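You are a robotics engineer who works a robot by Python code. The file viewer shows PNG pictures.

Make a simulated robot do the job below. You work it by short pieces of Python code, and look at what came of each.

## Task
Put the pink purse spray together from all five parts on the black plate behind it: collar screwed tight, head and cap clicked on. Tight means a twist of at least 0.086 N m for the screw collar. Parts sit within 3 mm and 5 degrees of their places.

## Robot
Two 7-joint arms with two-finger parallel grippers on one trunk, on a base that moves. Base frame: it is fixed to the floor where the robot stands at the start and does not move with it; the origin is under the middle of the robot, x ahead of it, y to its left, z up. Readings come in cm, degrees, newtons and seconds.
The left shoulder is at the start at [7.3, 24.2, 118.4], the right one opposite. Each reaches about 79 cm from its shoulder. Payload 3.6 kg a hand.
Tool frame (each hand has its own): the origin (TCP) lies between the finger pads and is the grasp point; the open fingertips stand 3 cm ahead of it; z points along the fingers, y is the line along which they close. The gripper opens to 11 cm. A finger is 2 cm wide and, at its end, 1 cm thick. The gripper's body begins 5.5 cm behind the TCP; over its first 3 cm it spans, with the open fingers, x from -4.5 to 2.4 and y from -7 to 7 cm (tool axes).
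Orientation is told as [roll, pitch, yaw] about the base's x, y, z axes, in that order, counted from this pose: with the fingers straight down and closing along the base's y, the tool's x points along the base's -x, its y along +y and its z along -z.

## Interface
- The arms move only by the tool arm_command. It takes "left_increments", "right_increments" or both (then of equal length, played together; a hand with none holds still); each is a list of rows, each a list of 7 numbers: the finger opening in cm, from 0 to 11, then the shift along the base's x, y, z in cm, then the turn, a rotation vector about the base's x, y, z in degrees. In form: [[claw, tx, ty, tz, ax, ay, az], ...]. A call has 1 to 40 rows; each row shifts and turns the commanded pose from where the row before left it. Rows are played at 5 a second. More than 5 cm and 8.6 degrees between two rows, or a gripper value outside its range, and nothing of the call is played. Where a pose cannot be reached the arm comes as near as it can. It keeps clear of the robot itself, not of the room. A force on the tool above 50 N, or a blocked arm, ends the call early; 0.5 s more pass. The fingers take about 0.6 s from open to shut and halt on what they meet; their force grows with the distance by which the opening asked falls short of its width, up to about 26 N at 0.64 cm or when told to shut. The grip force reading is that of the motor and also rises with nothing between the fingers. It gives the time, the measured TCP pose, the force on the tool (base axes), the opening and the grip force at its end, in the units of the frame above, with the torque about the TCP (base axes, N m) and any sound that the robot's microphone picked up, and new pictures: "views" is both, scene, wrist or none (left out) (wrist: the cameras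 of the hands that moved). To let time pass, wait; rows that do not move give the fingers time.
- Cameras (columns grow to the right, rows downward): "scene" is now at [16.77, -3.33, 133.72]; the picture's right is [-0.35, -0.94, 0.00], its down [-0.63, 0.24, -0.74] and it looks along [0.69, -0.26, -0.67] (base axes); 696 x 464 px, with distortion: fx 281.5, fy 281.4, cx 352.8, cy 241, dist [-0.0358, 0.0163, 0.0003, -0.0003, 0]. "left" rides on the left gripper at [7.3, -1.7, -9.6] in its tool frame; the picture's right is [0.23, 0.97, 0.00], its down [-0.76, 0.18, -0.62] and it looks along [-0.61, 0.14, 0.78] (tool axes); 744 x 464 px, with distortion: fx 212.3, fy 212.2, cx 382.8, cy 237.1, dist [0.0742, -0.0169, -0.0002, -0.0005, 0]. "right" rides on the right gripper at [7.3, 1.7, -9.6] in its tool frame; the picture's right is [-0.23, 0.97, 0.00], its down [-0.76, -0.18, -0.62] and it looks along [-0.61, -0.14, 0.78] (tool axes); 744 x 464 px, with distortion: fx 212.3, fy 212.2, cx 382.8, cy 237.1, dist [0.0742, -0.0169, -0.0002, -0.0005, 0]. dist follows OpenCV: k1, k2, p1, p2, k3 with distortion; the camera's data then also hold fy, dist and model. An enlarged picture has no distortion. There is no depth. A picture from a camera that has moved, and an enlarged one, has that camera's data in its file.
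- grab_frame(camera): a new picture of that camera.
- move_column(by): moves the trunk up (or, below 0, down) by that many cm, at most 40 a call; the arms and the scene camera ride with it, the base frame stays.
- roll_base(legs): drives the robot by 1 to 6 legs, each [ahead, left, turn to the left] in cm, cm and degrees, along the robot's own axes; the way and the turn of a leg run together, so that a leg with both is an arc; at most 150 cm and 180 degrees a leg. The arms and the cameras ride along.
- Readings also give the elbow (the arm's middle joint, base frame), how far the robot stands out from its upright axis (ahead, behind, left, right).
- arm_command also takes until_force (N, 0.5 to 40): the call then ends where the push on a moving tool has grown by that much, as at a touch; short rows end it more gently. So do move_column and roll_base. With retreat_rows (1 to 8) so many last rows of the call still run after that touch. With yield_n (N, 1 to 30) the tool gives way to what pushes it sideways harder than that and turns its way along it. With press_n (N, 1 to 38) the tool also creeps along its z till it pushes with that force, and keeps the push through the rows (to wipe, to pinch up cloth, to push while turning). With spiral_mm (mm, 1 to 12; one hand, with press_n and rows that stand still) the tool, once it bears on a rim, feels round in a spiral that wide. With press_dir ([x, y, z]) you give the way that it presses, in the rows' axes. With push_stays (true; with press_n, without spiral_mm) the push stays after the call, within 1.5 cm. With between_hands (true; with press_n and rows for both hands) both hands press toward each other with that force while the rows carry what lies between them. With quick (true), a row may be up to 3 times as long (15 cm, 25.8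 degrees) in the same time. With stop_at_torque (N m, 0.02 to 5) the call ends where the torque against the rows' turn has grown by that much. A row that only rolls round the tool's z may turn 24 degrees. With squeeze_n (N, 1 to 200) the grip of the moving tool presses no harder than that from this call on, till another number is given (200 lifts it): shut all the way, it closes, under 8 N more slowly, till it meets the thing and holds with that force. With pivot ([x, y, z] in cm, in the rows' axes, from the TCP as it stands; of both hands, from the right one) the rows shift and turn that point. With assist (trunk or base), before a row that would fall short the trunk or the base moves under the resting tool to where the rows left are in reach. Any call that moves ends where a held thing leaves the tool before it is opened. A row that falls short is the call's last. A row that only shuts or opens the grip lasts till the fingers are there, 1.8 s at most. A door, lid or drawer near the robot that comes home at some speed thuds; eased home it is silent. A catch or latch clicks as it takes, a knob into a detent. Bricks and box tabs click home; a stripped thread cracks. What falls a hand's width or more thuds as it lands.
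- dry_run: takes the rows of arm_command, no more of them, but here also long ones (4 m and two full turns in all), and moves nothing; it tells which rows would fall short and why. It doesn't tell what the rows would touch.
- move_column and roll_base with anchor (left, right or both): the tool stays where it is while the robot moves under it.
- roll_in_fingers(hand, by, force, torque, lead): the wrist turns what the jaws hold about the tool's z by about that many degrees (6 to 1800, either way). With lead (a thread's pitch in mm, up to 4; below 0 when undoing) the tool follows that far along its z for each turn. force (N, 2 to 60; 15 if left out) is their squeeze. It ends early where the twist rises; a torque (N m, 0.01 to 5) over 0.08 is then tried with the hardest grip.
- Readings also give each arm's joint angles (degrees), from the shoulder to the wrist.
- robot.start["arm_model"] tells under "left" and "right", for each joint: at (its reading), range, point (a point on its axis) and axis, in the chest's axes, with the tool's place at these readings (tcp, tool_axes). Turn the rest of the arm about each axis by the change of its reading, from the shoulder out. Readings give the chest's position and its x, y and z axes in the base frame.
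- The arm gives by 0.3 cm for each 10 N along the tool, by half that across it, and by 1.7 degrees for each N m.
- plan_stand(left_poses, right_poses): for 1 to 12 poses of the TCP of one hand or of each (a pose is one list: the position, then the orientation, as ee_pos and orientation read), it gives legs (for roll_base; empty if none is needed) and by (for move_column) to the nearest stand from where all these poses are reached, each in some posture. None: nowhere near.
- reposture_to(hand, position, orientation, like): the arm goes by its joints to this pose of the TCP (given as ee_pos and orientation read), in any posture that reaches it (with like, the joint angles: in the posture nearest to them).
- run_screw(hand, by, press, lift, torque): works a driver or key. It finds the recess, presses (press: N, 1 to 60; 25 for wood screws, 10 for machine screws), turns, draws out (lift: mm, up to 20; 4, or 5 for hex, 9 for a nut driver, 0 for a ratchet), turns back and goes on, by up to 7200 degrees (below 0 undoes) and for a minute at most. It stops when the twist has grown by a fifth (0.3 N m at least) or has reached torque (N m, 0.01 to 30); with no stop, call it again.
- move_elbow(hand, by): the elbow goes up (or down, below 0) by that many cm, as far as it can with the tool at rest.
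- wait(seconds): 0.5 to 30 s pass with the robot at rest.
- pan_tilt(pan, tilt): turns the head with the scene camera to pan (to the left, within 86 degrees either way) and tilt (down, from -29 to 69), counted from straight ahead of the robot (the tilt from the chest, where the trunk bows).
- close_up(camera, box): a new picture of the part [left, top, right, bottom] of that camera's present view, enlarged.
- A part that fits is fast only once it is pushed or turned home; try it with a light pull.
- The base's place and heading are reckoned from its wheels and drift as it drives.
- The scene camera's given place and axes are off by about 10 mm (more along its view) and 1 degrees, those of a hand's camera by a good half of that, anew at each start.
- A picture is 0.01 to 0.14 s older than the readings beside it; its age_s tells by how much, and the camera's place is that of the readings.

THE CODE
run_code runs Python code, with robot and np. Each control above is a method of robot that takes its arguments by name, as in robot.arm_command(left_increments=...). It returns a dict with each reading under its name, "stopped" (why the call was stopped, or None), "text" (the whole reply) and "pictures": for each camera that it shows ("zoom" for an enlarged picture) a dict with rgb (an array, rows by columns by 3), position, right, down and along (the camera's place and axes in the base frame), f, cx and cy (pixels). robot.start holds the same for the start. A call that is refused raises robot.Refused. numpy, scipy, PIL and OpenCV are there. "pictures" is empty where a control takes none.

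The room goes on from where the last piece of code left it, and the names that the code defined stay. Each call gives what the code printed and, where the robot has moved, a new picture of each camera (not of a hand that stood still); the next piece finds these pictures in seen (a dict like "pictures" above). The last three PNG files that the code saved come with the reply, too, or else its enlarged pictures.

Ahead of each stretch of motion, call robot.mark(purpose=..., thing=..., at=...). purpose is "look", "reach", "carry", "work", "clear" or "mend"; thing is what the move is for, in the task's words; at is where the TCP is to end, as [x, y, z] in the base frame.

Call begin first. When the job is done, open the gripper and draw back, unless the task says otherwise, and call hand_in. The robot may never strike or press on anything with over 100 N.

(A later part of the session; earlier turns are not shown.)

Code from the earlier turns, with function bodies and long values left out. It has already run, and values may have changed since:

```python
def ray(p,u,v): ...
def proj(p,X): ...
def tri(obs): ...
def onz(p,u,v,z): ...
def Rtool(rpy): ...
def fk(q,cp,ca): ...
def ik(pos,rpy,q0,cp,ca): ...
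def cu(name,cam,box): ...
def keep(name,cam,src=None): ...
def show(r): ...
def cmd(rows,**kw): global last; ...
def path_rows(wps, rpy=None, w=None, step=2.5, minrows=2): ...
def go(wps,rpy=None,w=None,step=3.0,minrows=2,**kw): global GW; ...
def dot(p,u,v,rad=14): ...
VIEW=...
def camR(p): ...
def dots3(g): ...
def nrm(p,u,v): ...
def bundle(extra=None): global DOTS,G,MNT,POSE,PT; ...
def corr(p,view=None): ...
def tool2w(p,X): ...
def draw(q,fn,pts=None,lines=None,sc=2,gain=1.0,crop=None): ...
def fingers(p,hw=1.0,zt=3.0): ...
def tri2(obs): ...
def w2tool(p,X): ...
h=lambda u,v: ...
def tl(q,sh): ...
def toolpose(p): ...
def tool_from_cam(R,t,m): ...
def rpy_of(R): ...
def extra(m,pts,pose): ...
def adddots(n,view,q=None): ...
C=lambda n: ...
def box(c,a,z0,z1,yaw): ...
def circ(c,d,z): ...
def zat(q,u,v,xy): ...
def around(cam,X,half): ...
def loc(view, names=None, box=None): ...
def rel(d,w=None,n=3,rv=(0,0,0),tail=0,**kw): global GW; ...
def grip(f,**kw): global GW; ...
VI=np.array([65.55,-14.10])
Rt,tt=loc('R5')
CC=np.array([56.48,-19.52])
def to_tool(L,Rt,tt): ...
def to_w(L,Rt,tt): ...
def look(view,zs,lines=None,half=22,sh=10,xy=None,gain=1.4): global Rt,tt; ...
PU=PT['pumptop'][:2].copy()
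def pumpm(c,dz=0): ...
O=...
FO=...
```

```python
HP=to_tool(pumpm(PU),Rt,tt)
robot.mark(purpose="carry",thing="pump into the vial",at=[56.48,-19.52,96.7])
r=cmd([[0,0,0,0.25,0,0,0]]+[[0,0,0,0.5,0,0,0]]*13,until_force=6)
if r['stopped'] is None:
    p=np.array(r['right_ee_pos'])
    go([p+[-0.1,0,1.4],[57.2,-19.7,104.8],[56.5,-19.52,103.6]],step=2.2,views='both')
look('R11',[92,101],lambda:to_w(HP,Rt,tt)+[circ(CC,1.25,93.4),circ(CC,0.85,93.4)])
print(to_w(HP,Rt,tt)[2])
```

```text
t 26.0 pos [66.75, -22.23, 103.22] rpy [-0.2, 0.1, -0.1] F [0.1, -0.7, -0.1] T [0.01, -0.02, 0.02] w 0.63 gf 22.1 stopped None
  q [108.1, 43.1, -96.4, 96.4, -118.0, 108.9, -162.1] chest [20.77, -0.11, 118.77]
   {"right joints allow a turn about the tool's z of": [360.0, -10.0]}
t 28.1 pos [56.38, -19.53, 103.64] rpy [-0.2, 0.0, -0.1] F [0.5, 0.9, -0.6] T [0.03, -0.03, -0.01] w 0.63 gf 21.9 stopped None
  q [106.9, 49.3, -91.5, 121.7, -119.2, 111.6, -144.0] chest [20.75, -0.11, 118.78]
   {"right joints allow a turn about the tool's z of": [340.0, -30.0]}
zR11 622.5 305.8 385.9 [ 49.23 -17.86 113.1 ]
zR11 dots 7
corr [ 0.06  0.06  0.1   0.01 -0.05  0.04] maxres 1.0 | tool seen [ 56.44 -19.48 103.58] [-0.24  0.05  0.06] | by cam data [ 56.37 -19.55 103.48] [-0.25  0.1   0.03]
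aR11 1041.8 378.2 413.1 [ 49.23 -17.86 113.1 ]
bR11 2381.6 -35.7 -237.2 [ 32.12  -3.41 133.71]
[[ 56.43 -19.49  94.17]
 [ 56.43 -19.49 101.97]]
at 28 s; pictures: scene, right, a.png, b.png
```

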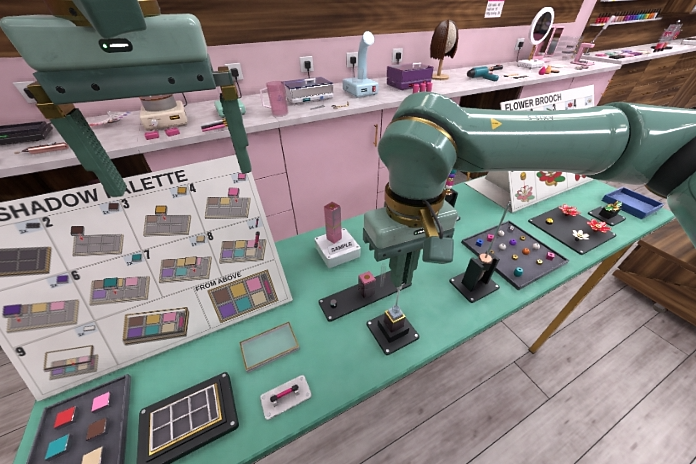

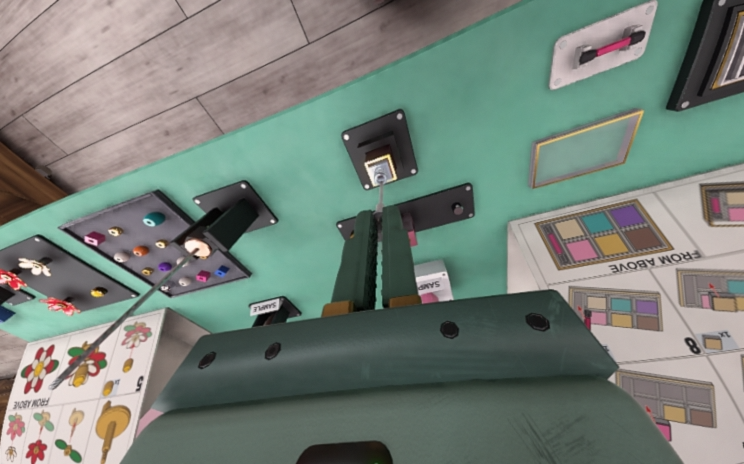

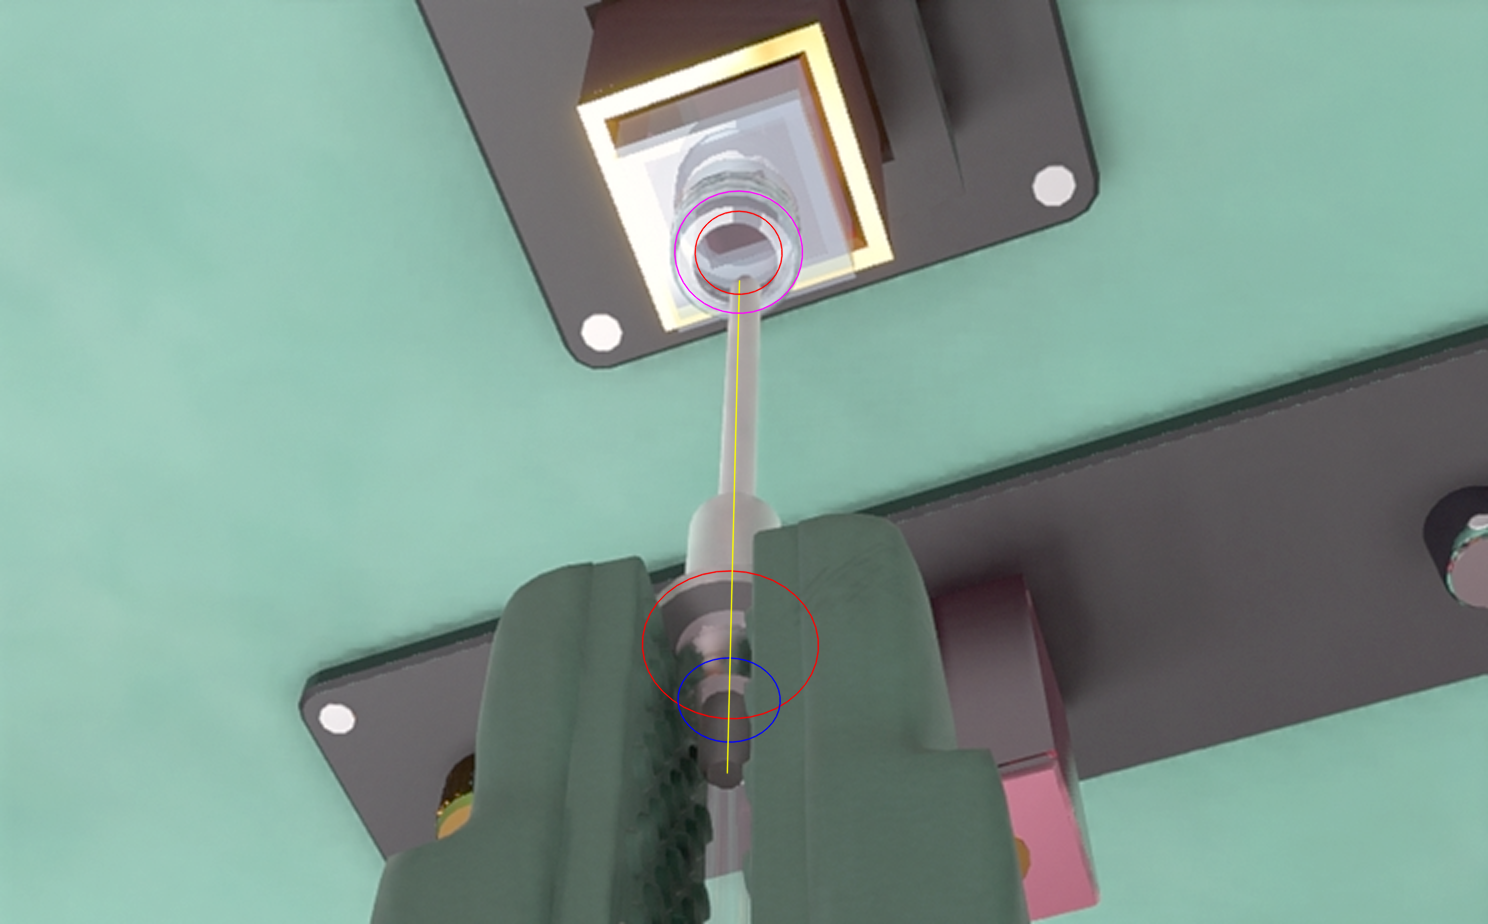

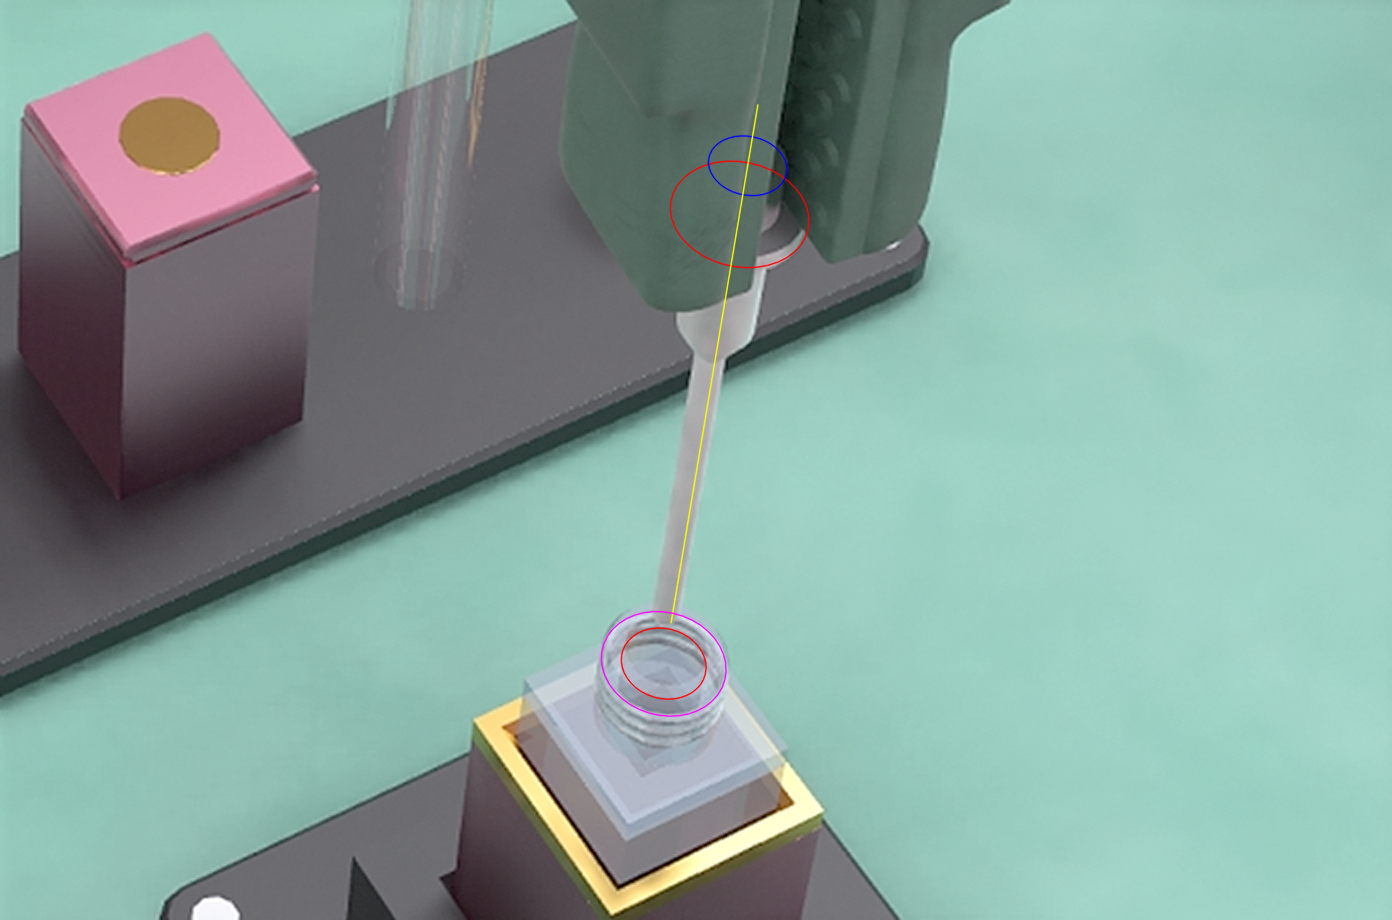

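```python
rows=[[0,0.03,-0.05,-0.3,0,0,0]]+[[0,0,0,-0.5,0,0,0]]*11+[[0,0,0,-0.3,0,0,0]]*2+[[0,0,0,-0.1,0,0,0]]*8
cmd(rows,until_force=3,views='both')
look('R12',[90,96],lambda:to_w(HP,Rt,tt)[:1]+[circ(CC,1.25,93.4)])
print(to_w(HP,Rt,tt)[2],to_w(HP,Rt,tt)[0].mean(0))
```

```text
t 32.8 pos [56.71, -19.68, 96.83] rpy [-0.2, 0.1, -0.1] F [0.2, -0.1, 0.1] T [0.0, -0.02, 0.02] w 0.63 gf 21.9 stopped stopped in row 21 (right hand): the force on the tool changed by as much as was asked; the commanded pose now lies on the row's line, as far along as the tool got
  q [98.6, 49.3, -95.3, 121.8, -125.1, 103.6, -140.0] chest [20.73, -0.1, 118.78]
   {"right joints allow a turn about the tool's z of": [340.0, -40.0], 'stopped in row 21 (right hand)': "the force on the tool changed by as much as was asked; the commanded pose now lies on the row's line, as far along as the tool got"}
zR12 557.1 300.7 315.8 [ 49.5  -17.92 106.44]
zR12 dots 6
corr [-0.07  0.05  0.01 -0.01 -0.    0.03] maxres 0.7 | tool seen [ 56.56 -19.56  96.82] [-0.22  0.15  0.07] | by cam data [ 56.63 -19.61  96.81] [-0.21  0.16  0.04]
aR12 1119.7 381.4 346.3 [ 49.5  -17.92 106.44]
bR12 3205.8 -146.0 -547.7 [ 32.1   -3.4  133.71]
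[[ 56.53 -19.56  87.41]
 [ 56.54 -19.57  95.21]] [ 56.56 -19.57  93.71]
at 33 s; pictures: scene, right, a.png, b.png
```

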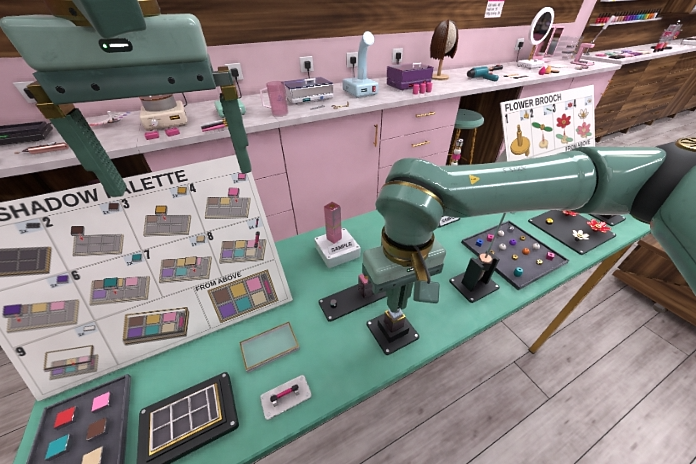

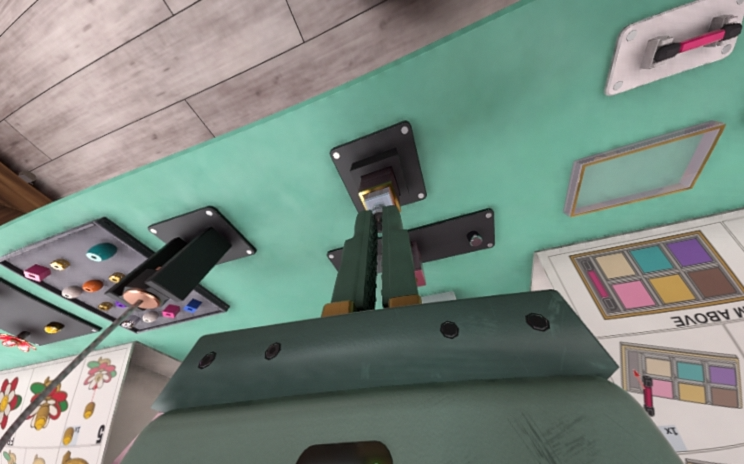

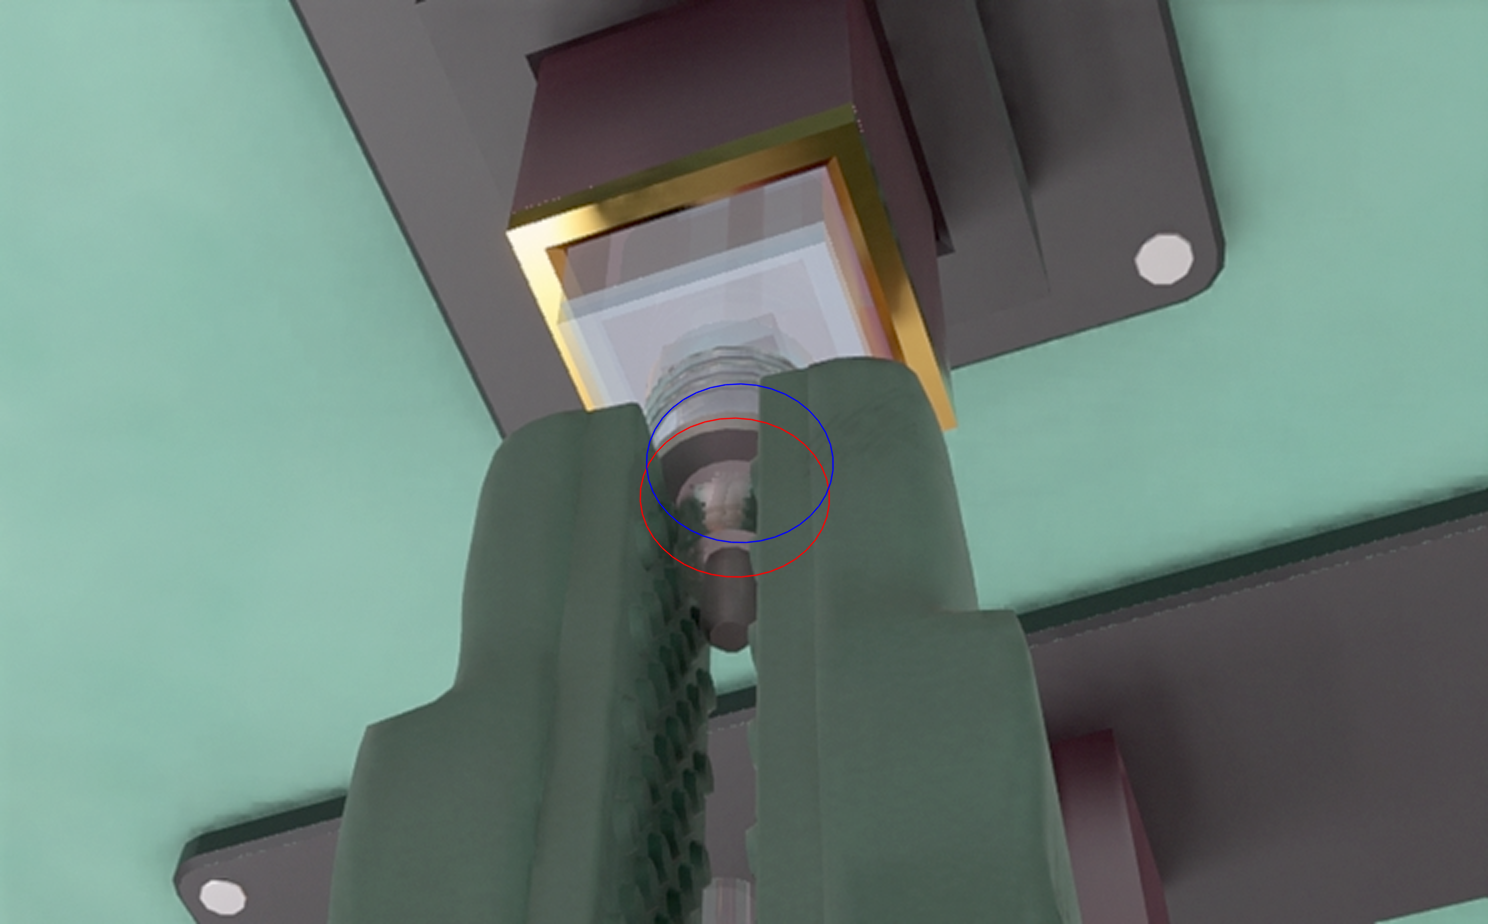

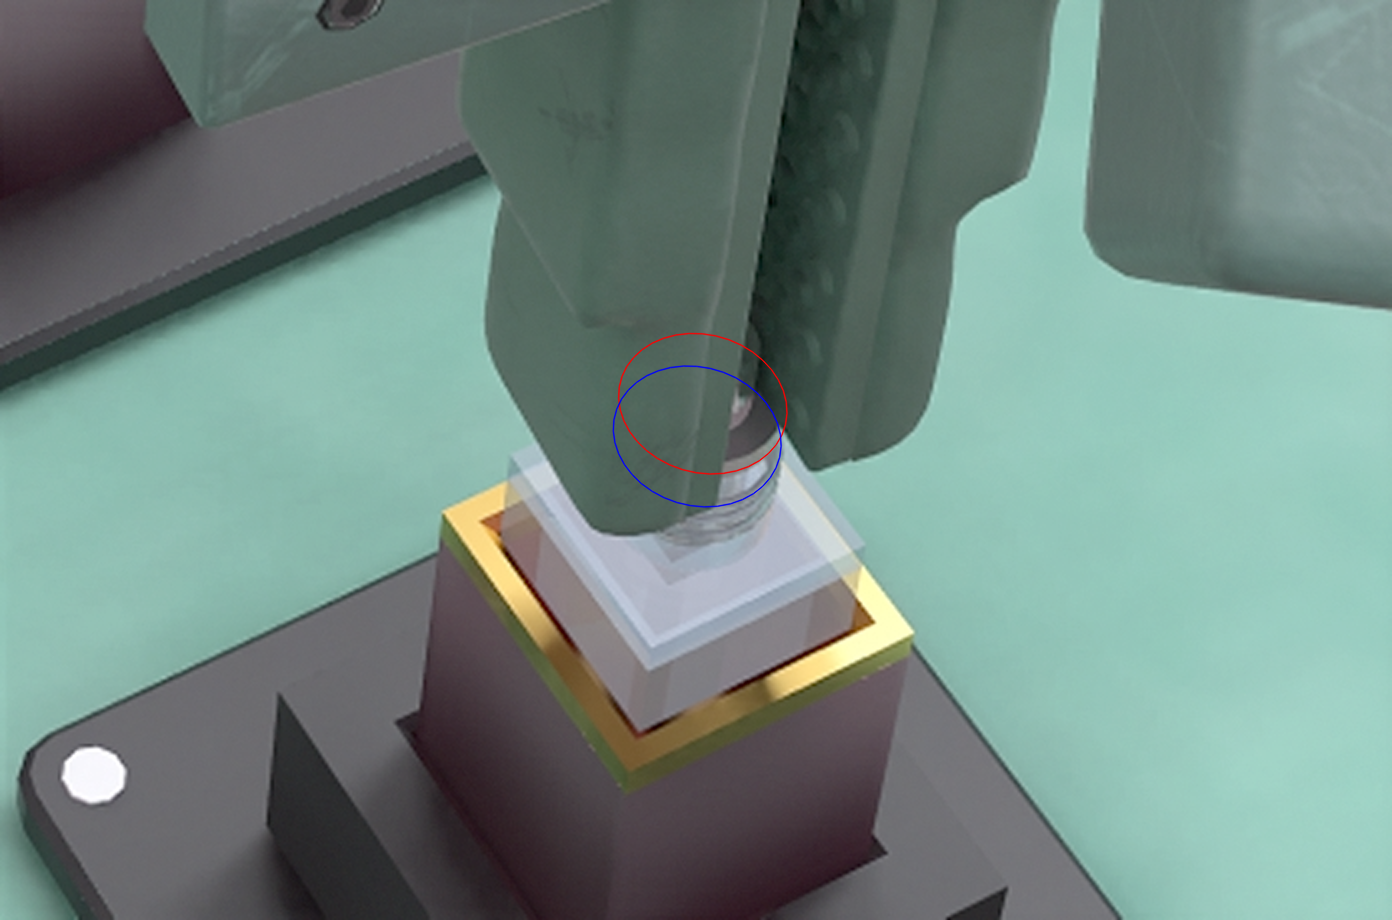

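```python
CO=PT['collar'][:2].copy()
robot.mark(purpose="clear",thing="pump",at=[56.5,-19.55,100])
rel([-0.04,0.02,-0.06],w=2.0,n=1)
robot.mark(purpose="reach",thing="screw collar",at=[CO[0],CO[1],89.85])
go([[56.7,-19.7,100.5],[CO[0],CO[1],99.5],[CO[0],CO[1],92.3]],rpy=[0,0,-40],w=3.2,step=2.8,views='both')
def collm(c,z0=86.58): return [circ(c,1.78,z0),circ(c,1.58,z0+1.31),circ(c,0.78,z0+1.31)]
look('R13',[86.6,90],lambda:collm(CO),xy=CO)
cu('s12','scene',around('scene',[[*CC,88],[*CC,96]],10));VIEW['s12']='S3'
draw(C('s12'),'c.png',lines=pumpm(CC,0.27),gain=1.2)
```

```text
t 33.3 pos [56.66, -19.58, 96.74] rpy [-0.1, 0.1, 0.1] F [0.4, 0.4, -0.1] T [-0.01, 0.01, -0.03] w 2.01 gf 0.0 stopped None
  q [98.6, 49.3, -95.3, 121.8, -125.1, 103.6, -139.9] chest [20.76, -0.1, 118.78]
   {"right joints allow a turn about the tool's z of": [340.0, -40.0]}
t 36.3 pos [67.13, -25.97, 92.34] rpy [0.1, -0.1, -40.0] F [-0.4, 0.1, -0.4] T [-0.02, 0.01, -0.02] w 3.13 gf 0.1 stopped None
  q [91.7, 47.1, -93.2, 94.8, -125.7, 98.8, -122.2] chest [20.75, -0.12, 118.78]
   {"right joints allow a turn about the tool's z of": [310.0, -50.0]}
zR13 337.8 330.8 394.4 [ 62.7  -19.92 101.88]
zR13 dots 4
corr [-0.08 -0.04  0.03 -0.01  0.03 -0.02] maxres 0.8 | tool seen [ 67.05 -25.83  92.3 ] [ -0.    -0.1  -39.91] | by cam data [ 67.14 -25.79  92.27] [  0.02  -0.12 -39.89]
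aR13 1425.1 397.3 375.0 [ 62.7  -19.92 101.88]
bR13 4171.1 -308.7 -252.8 [ 32.12  -3.42 133.71]
s12 2791.0 -72.3 -476.8 [ 32.12  -3.42 133.71]
at 36 s; pictures: scene, right, a.png, b.png, c.png
```

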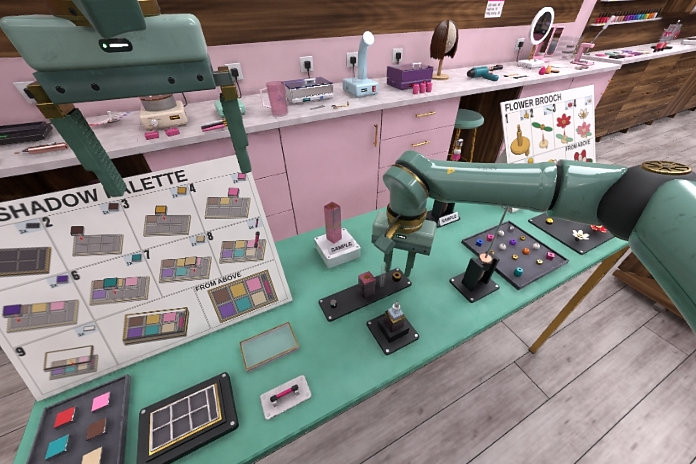

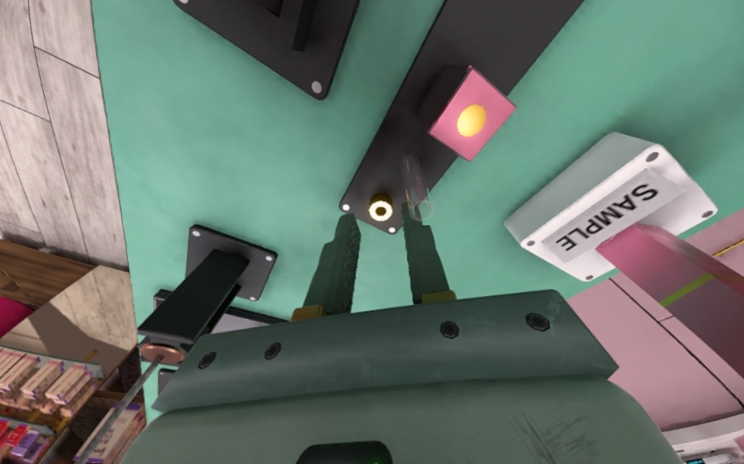

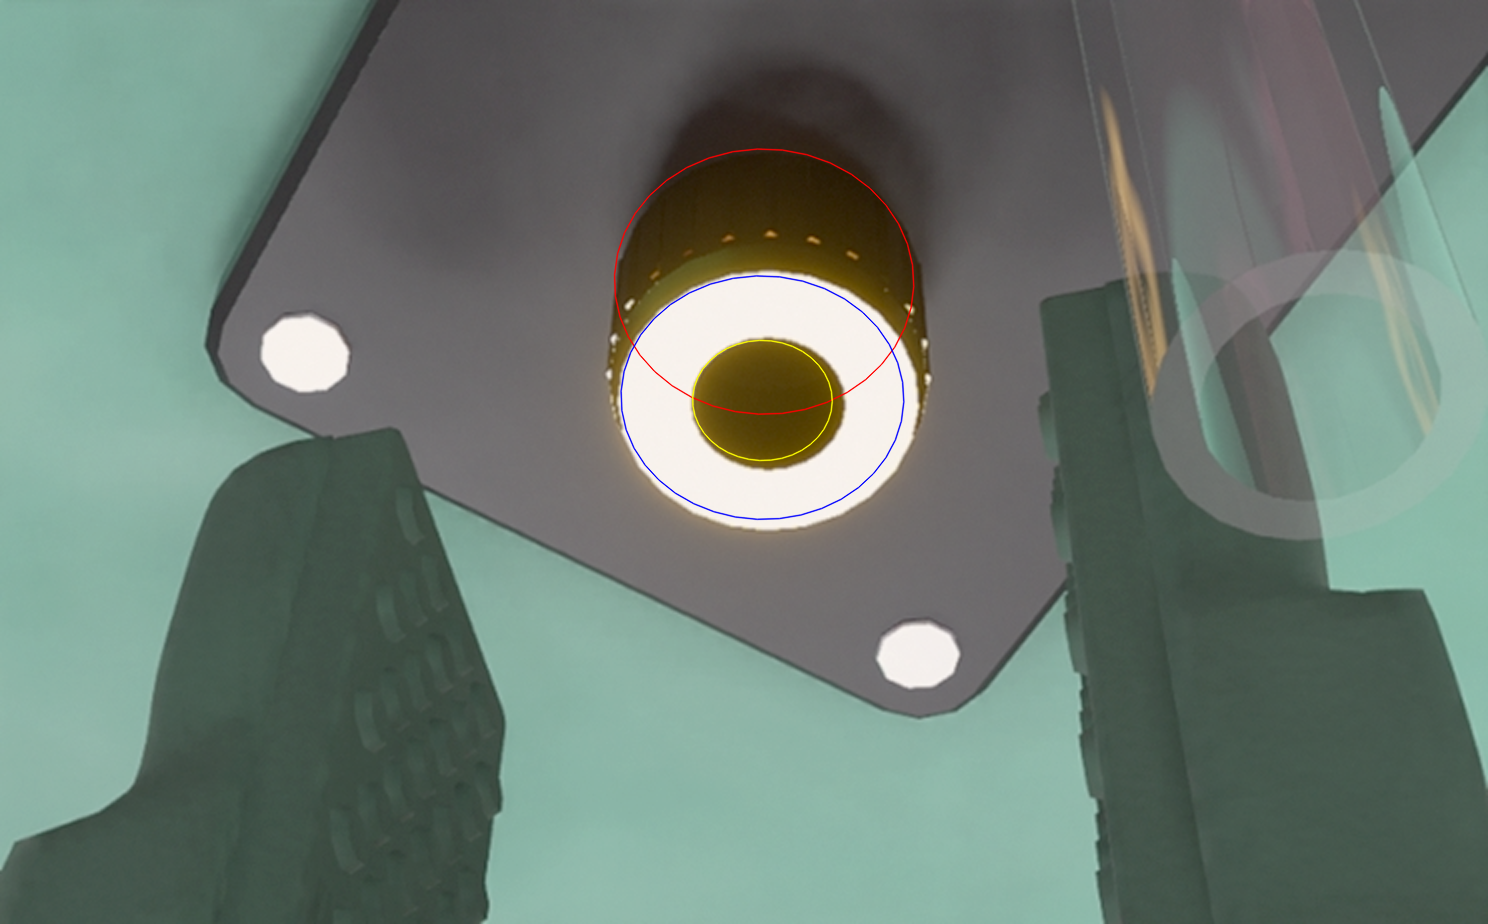

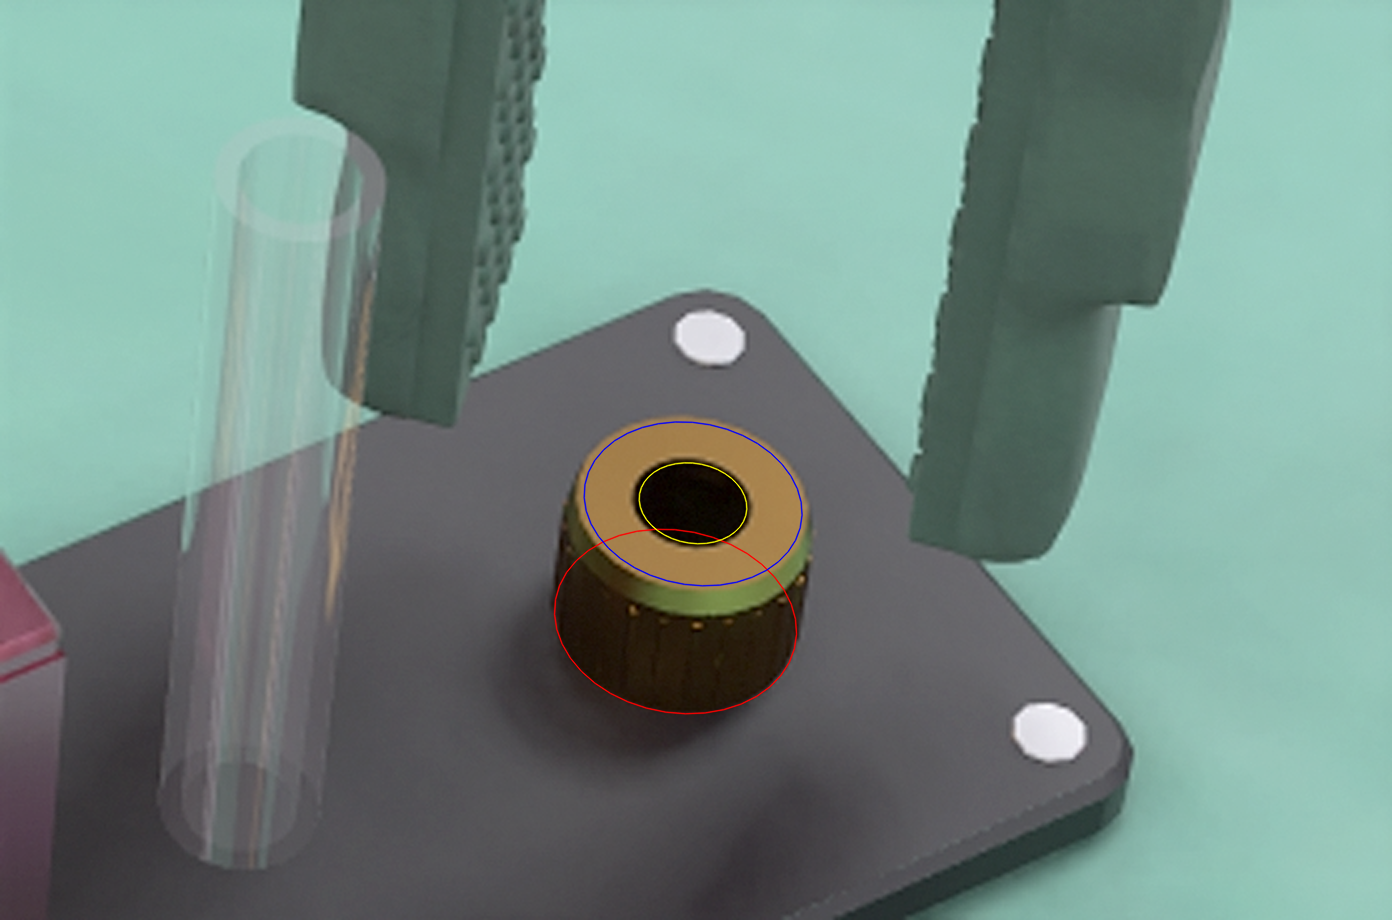

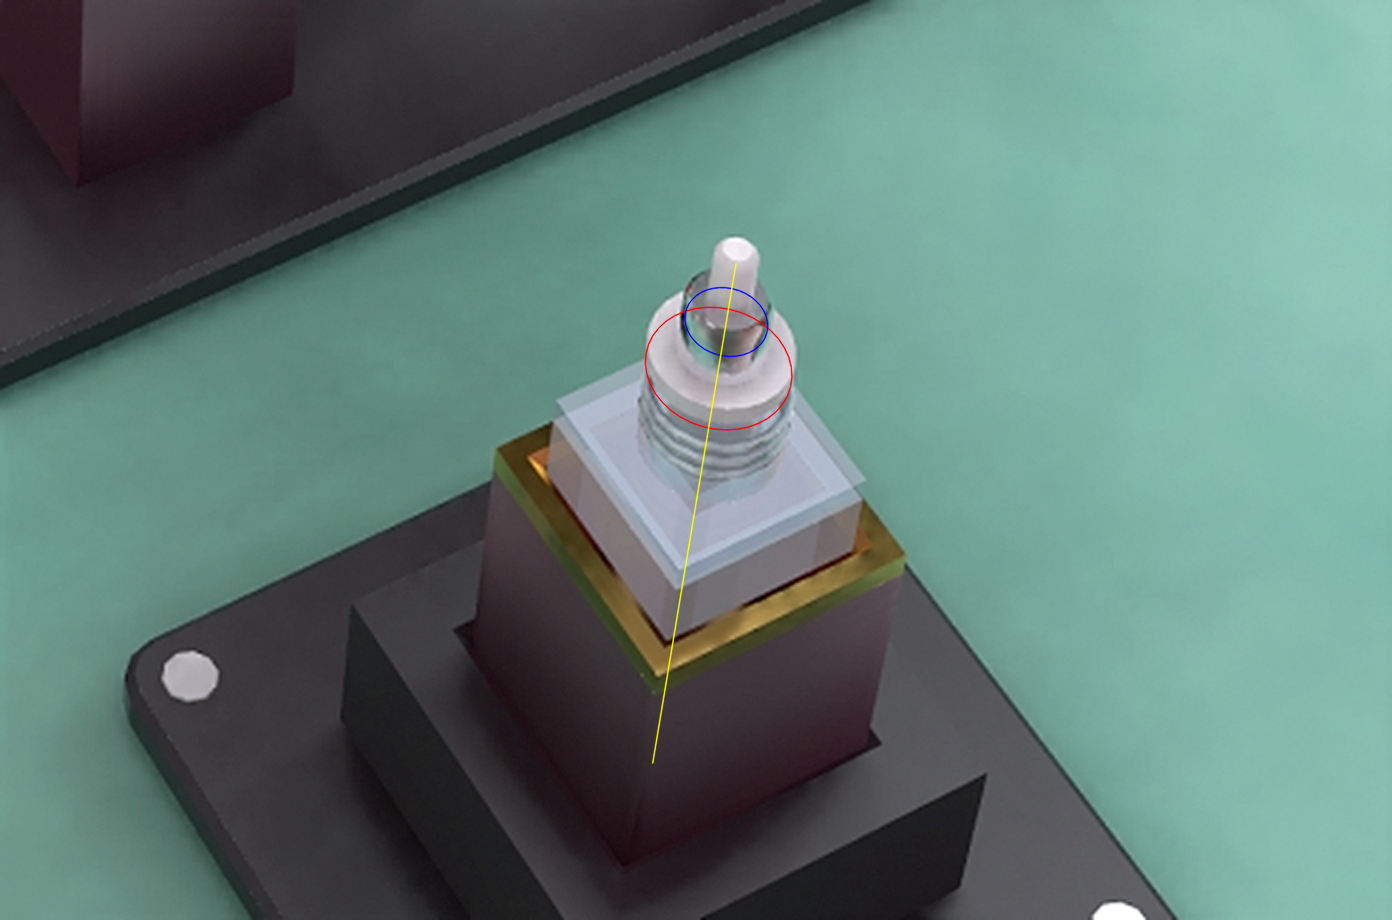

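```python
O+=[('aR13','collar',*h(769,403),0.7),('bR13','collar',*h(693,502),1.0)]
adddots('aR13','R13');adddots('bR13','S3');adddots('s12','S3')
FO+=[('aR13','R13',1,1,*h(1040,298)),('aR13','R13',1,-1,*h(400,427)),('aR13','R13',-1,-1,*h(506,718)),('bR13','R13',1,1,*h(455,429)),('bR13','R13',1,-1,*h(910,540))]
cu('l2','left',[175,0,250,50]);VIEW['l2']='L1'
draw(C('l2'),'a.png',gain=1.0)
cu('s13','scene',around('scene',[[*CC,92],[*CC,95.5]],6));VIEW['s13']='S3'
draw(C('s13'),'b.png',gain=0.8)
draw(C('r8'),'c.png',lines=[circ(VI,1.27,93.1),circ(VI,1.27,93.3)],crop=(280,200,480,370),sc=5)
```

```text
aR13 dots 2
bR13 dots 2
s12 dots 1
l2 2085.5 1929.0 2172.7 [ 55.61   2.43 132.42]
s13 4194.3 -297.7 -756.8 [ 32.12  -3.42 133.71]
at 36 s; pictures: a.png, b.png, c.png
```

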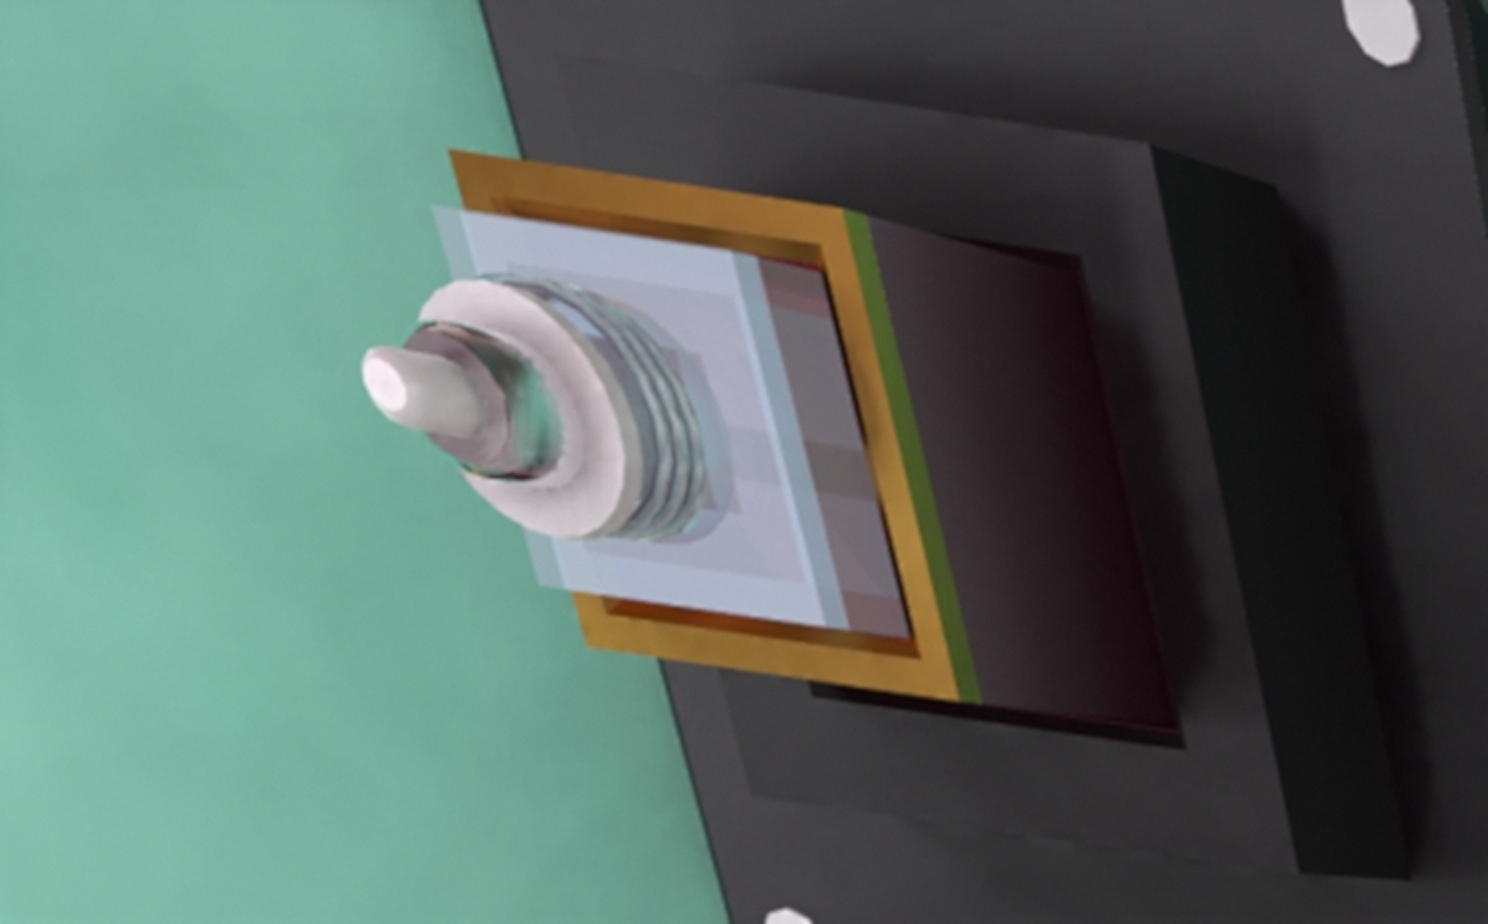

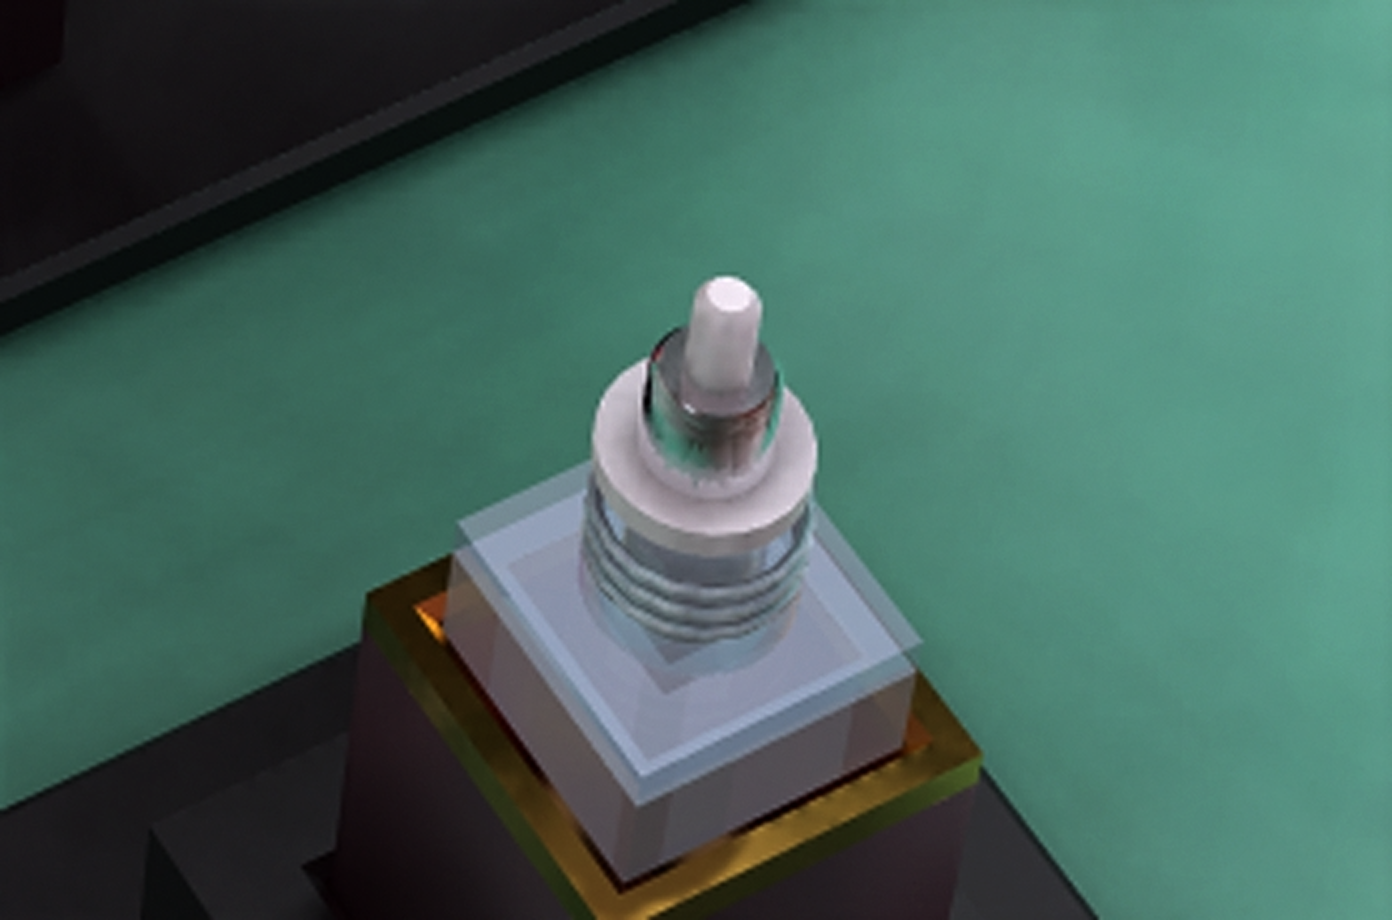

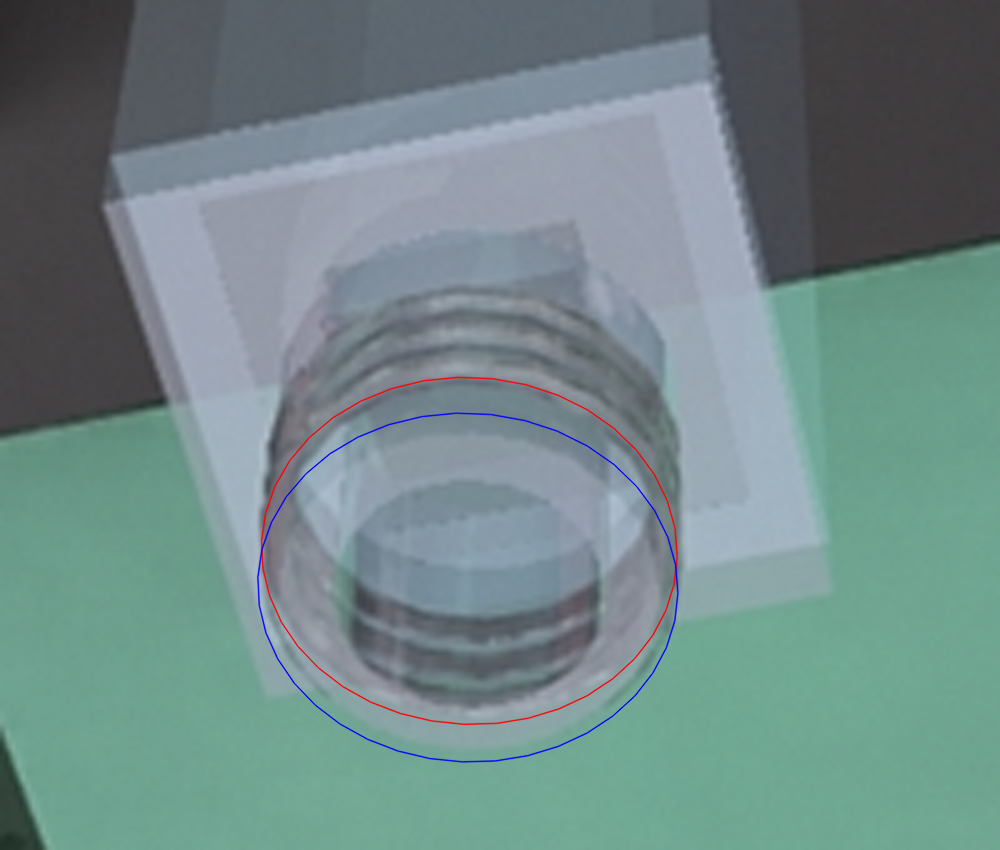

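```python
O+=[('l2','stem',*h(385,381),1.0),('s13','stem',*h(729,295),1.0)]
O[:]=[o for o in O if o[1] not in('vial','v_nl','v_nr','v_fl')]
O+=[('l2','c_nr',*h(448,149),1),('l2','c_nl',*h(843,209),1),('l2','c_fl',*h(960,701),1),('l2','c_fr',*h(586,645),1)]
bundle(extra)
CO=PT['collar'][:2].copy()
Rt,tt=tool_from_cam(*POSE['R13'],MNT['R']);print(tt,rpy_of(Rt),extra(MNT,PT,POSE)[-10:])
d=np.r_[CO,G[7]-0.02+0.3+3]-tt;print(d)
assert np.abs(d[:2]).max()<0.4 and -2.7<d[2]<-2.2
rel(d,w=2.7,n=4,views='both')
look('R14',[86.6,90],lambda:collm(CO,G[7]-0.02),xy=CO)
```

```text
cost 97.26559822760973 613
G [ 56.49 -19.54  86.55   6.26   6.29  66.4  -18.46  86.54   6.26   4.39
  18.76] sd [0.03 0.03 0.05 0.13 0.01 0.04 0.03 0.05 0.13 0.01 0.03]
mount {'S': array([-1.  , -0.51,  0.05,  0.39,  0.32,  0.67]), 'R': array([ 0.15, -0.85, -0.25,  0.33,  0.25, -0.28]), 'L': array([ 0.47, -0.49, -0.17,  0.3 ,  0.05,  0.59])} [0.02 0.02 0.04 0.06 0.09 0.11]
base [-0.11 -0.06  0.04]
L0 [-0.03 -0.05 -0.    0.02 -0.04  0.04]
L1 [ 0.01  0.06 -0.01  0.01  0.07 -0.08]
R0 [ 0.01  0.04 -0.    0.02  0.    0.01]
R1 [-0.   -0.03  0.    0.01  0.   -0.06]
R10 [ 0.03 -0.01 -0.02 -0.   -0.01 -0.03]
R11 [ 0.05  0.04  0.06  0.03 -0.08  0.07]
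R12 [-0.06  0.03 -0.01 -0.01  0.02  0.05]
R13 [-0.05 -0.06 -0.03  0.02  0.06 -0.07]
R2 [ 0.04  0.   -0.06 -0.04 -0.04  0.01]
R3 [-0.02  0.01 -0.05  0.   -0.02  0.05]
R4 [-0.01 -0.04  0.03 -0.04  0.01  0.08]
R5 [-0.06 -0.08  0.09 -0.05  0.03  0.07]
R6 [-0.01  0.    0.08 -0.02 -0.04  0.  ]
R7 [ 0.07  0.06 -0.05  0.06  0.01 -0.06]
R8 [ 0.02  0.02 -0.01 -0.02 -0.01  0.02]
R9 [ 0.03 -0.   -0.02  0.   -0.02 -0.03]
S0 [ 0.02  0.01  0.02  0.01  0.01 -0.02]
S1 [-0.01 -0.01 -0.02  0.01 -0.02 -0.01]
S3 [-0.    0.01 -0.   -0.02 -0.    0.01]
c_fl [ 57.62 -18.11  91.53]
c_fr [ 57.88 -20.68  91.54]
c_nl [ 55.04 -18.35  91.61]
c_nr [ 55.32 -20.96  91.54]
cap [ 66.38 -18.45  91.24]
collar [ 67.23 -25.99  87.79]
head [ 65.57 -10.92  87.78]
pumptop [ 66.82 -22.23  94.59]
stem [ 56.53 -19.56  95.13]
[('s5', 'c_nl', array([0.4, 2.9])), ('r5', 'c_nl', array([-3.7,  0.2]))]
[ 67.07 -25.85  92.24] [ -0.    -0.06 -39.95] [-0.02  0.32 -0.09  0.02 -0.32 -0.9  -0.35 -0.23 -0.66 -0.33]
[ 0.16 -0.14 -2.42]
t 37.4 pos [67.13, -26.0, 89.77] rpy [0.0, 0.0, -39.9] F [0.1, 0.2, 0.2] T [0.0, 0.01, -0.01] w 2.74 gf 0.1 stopped None
  q [88.9, 46.5, -93.5, 93.1, -126.3, 95.8, -121.5] chest [20.77, -0.11, 118.78]
   {"right joints allow a turn about the tool's z of": [310.0, -50.0]}
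zR14 295.8 344.2 345.4 [ 62.82 -20.02  99.54]
zR14 dots 3
corr [-0.04 -0.04 -0.01 -0.    0.03  0.05] maxres 6.9 | tool seen [ 67.21 -25.91  89.91] [  0.01   0.05 -39.9 ] | by cam data [ 67.24 -25.87  89.92] [  0.03   0.03 -39.95]
aR14 1292.5 398.1 249.4 [ 62.82 -20.02  99.54]
bR14 4171.1 -308.7 -252.8 [ 32.14  -3.41 133.71]
at 37 s; pictures: scene, right, a.png, b.png
```

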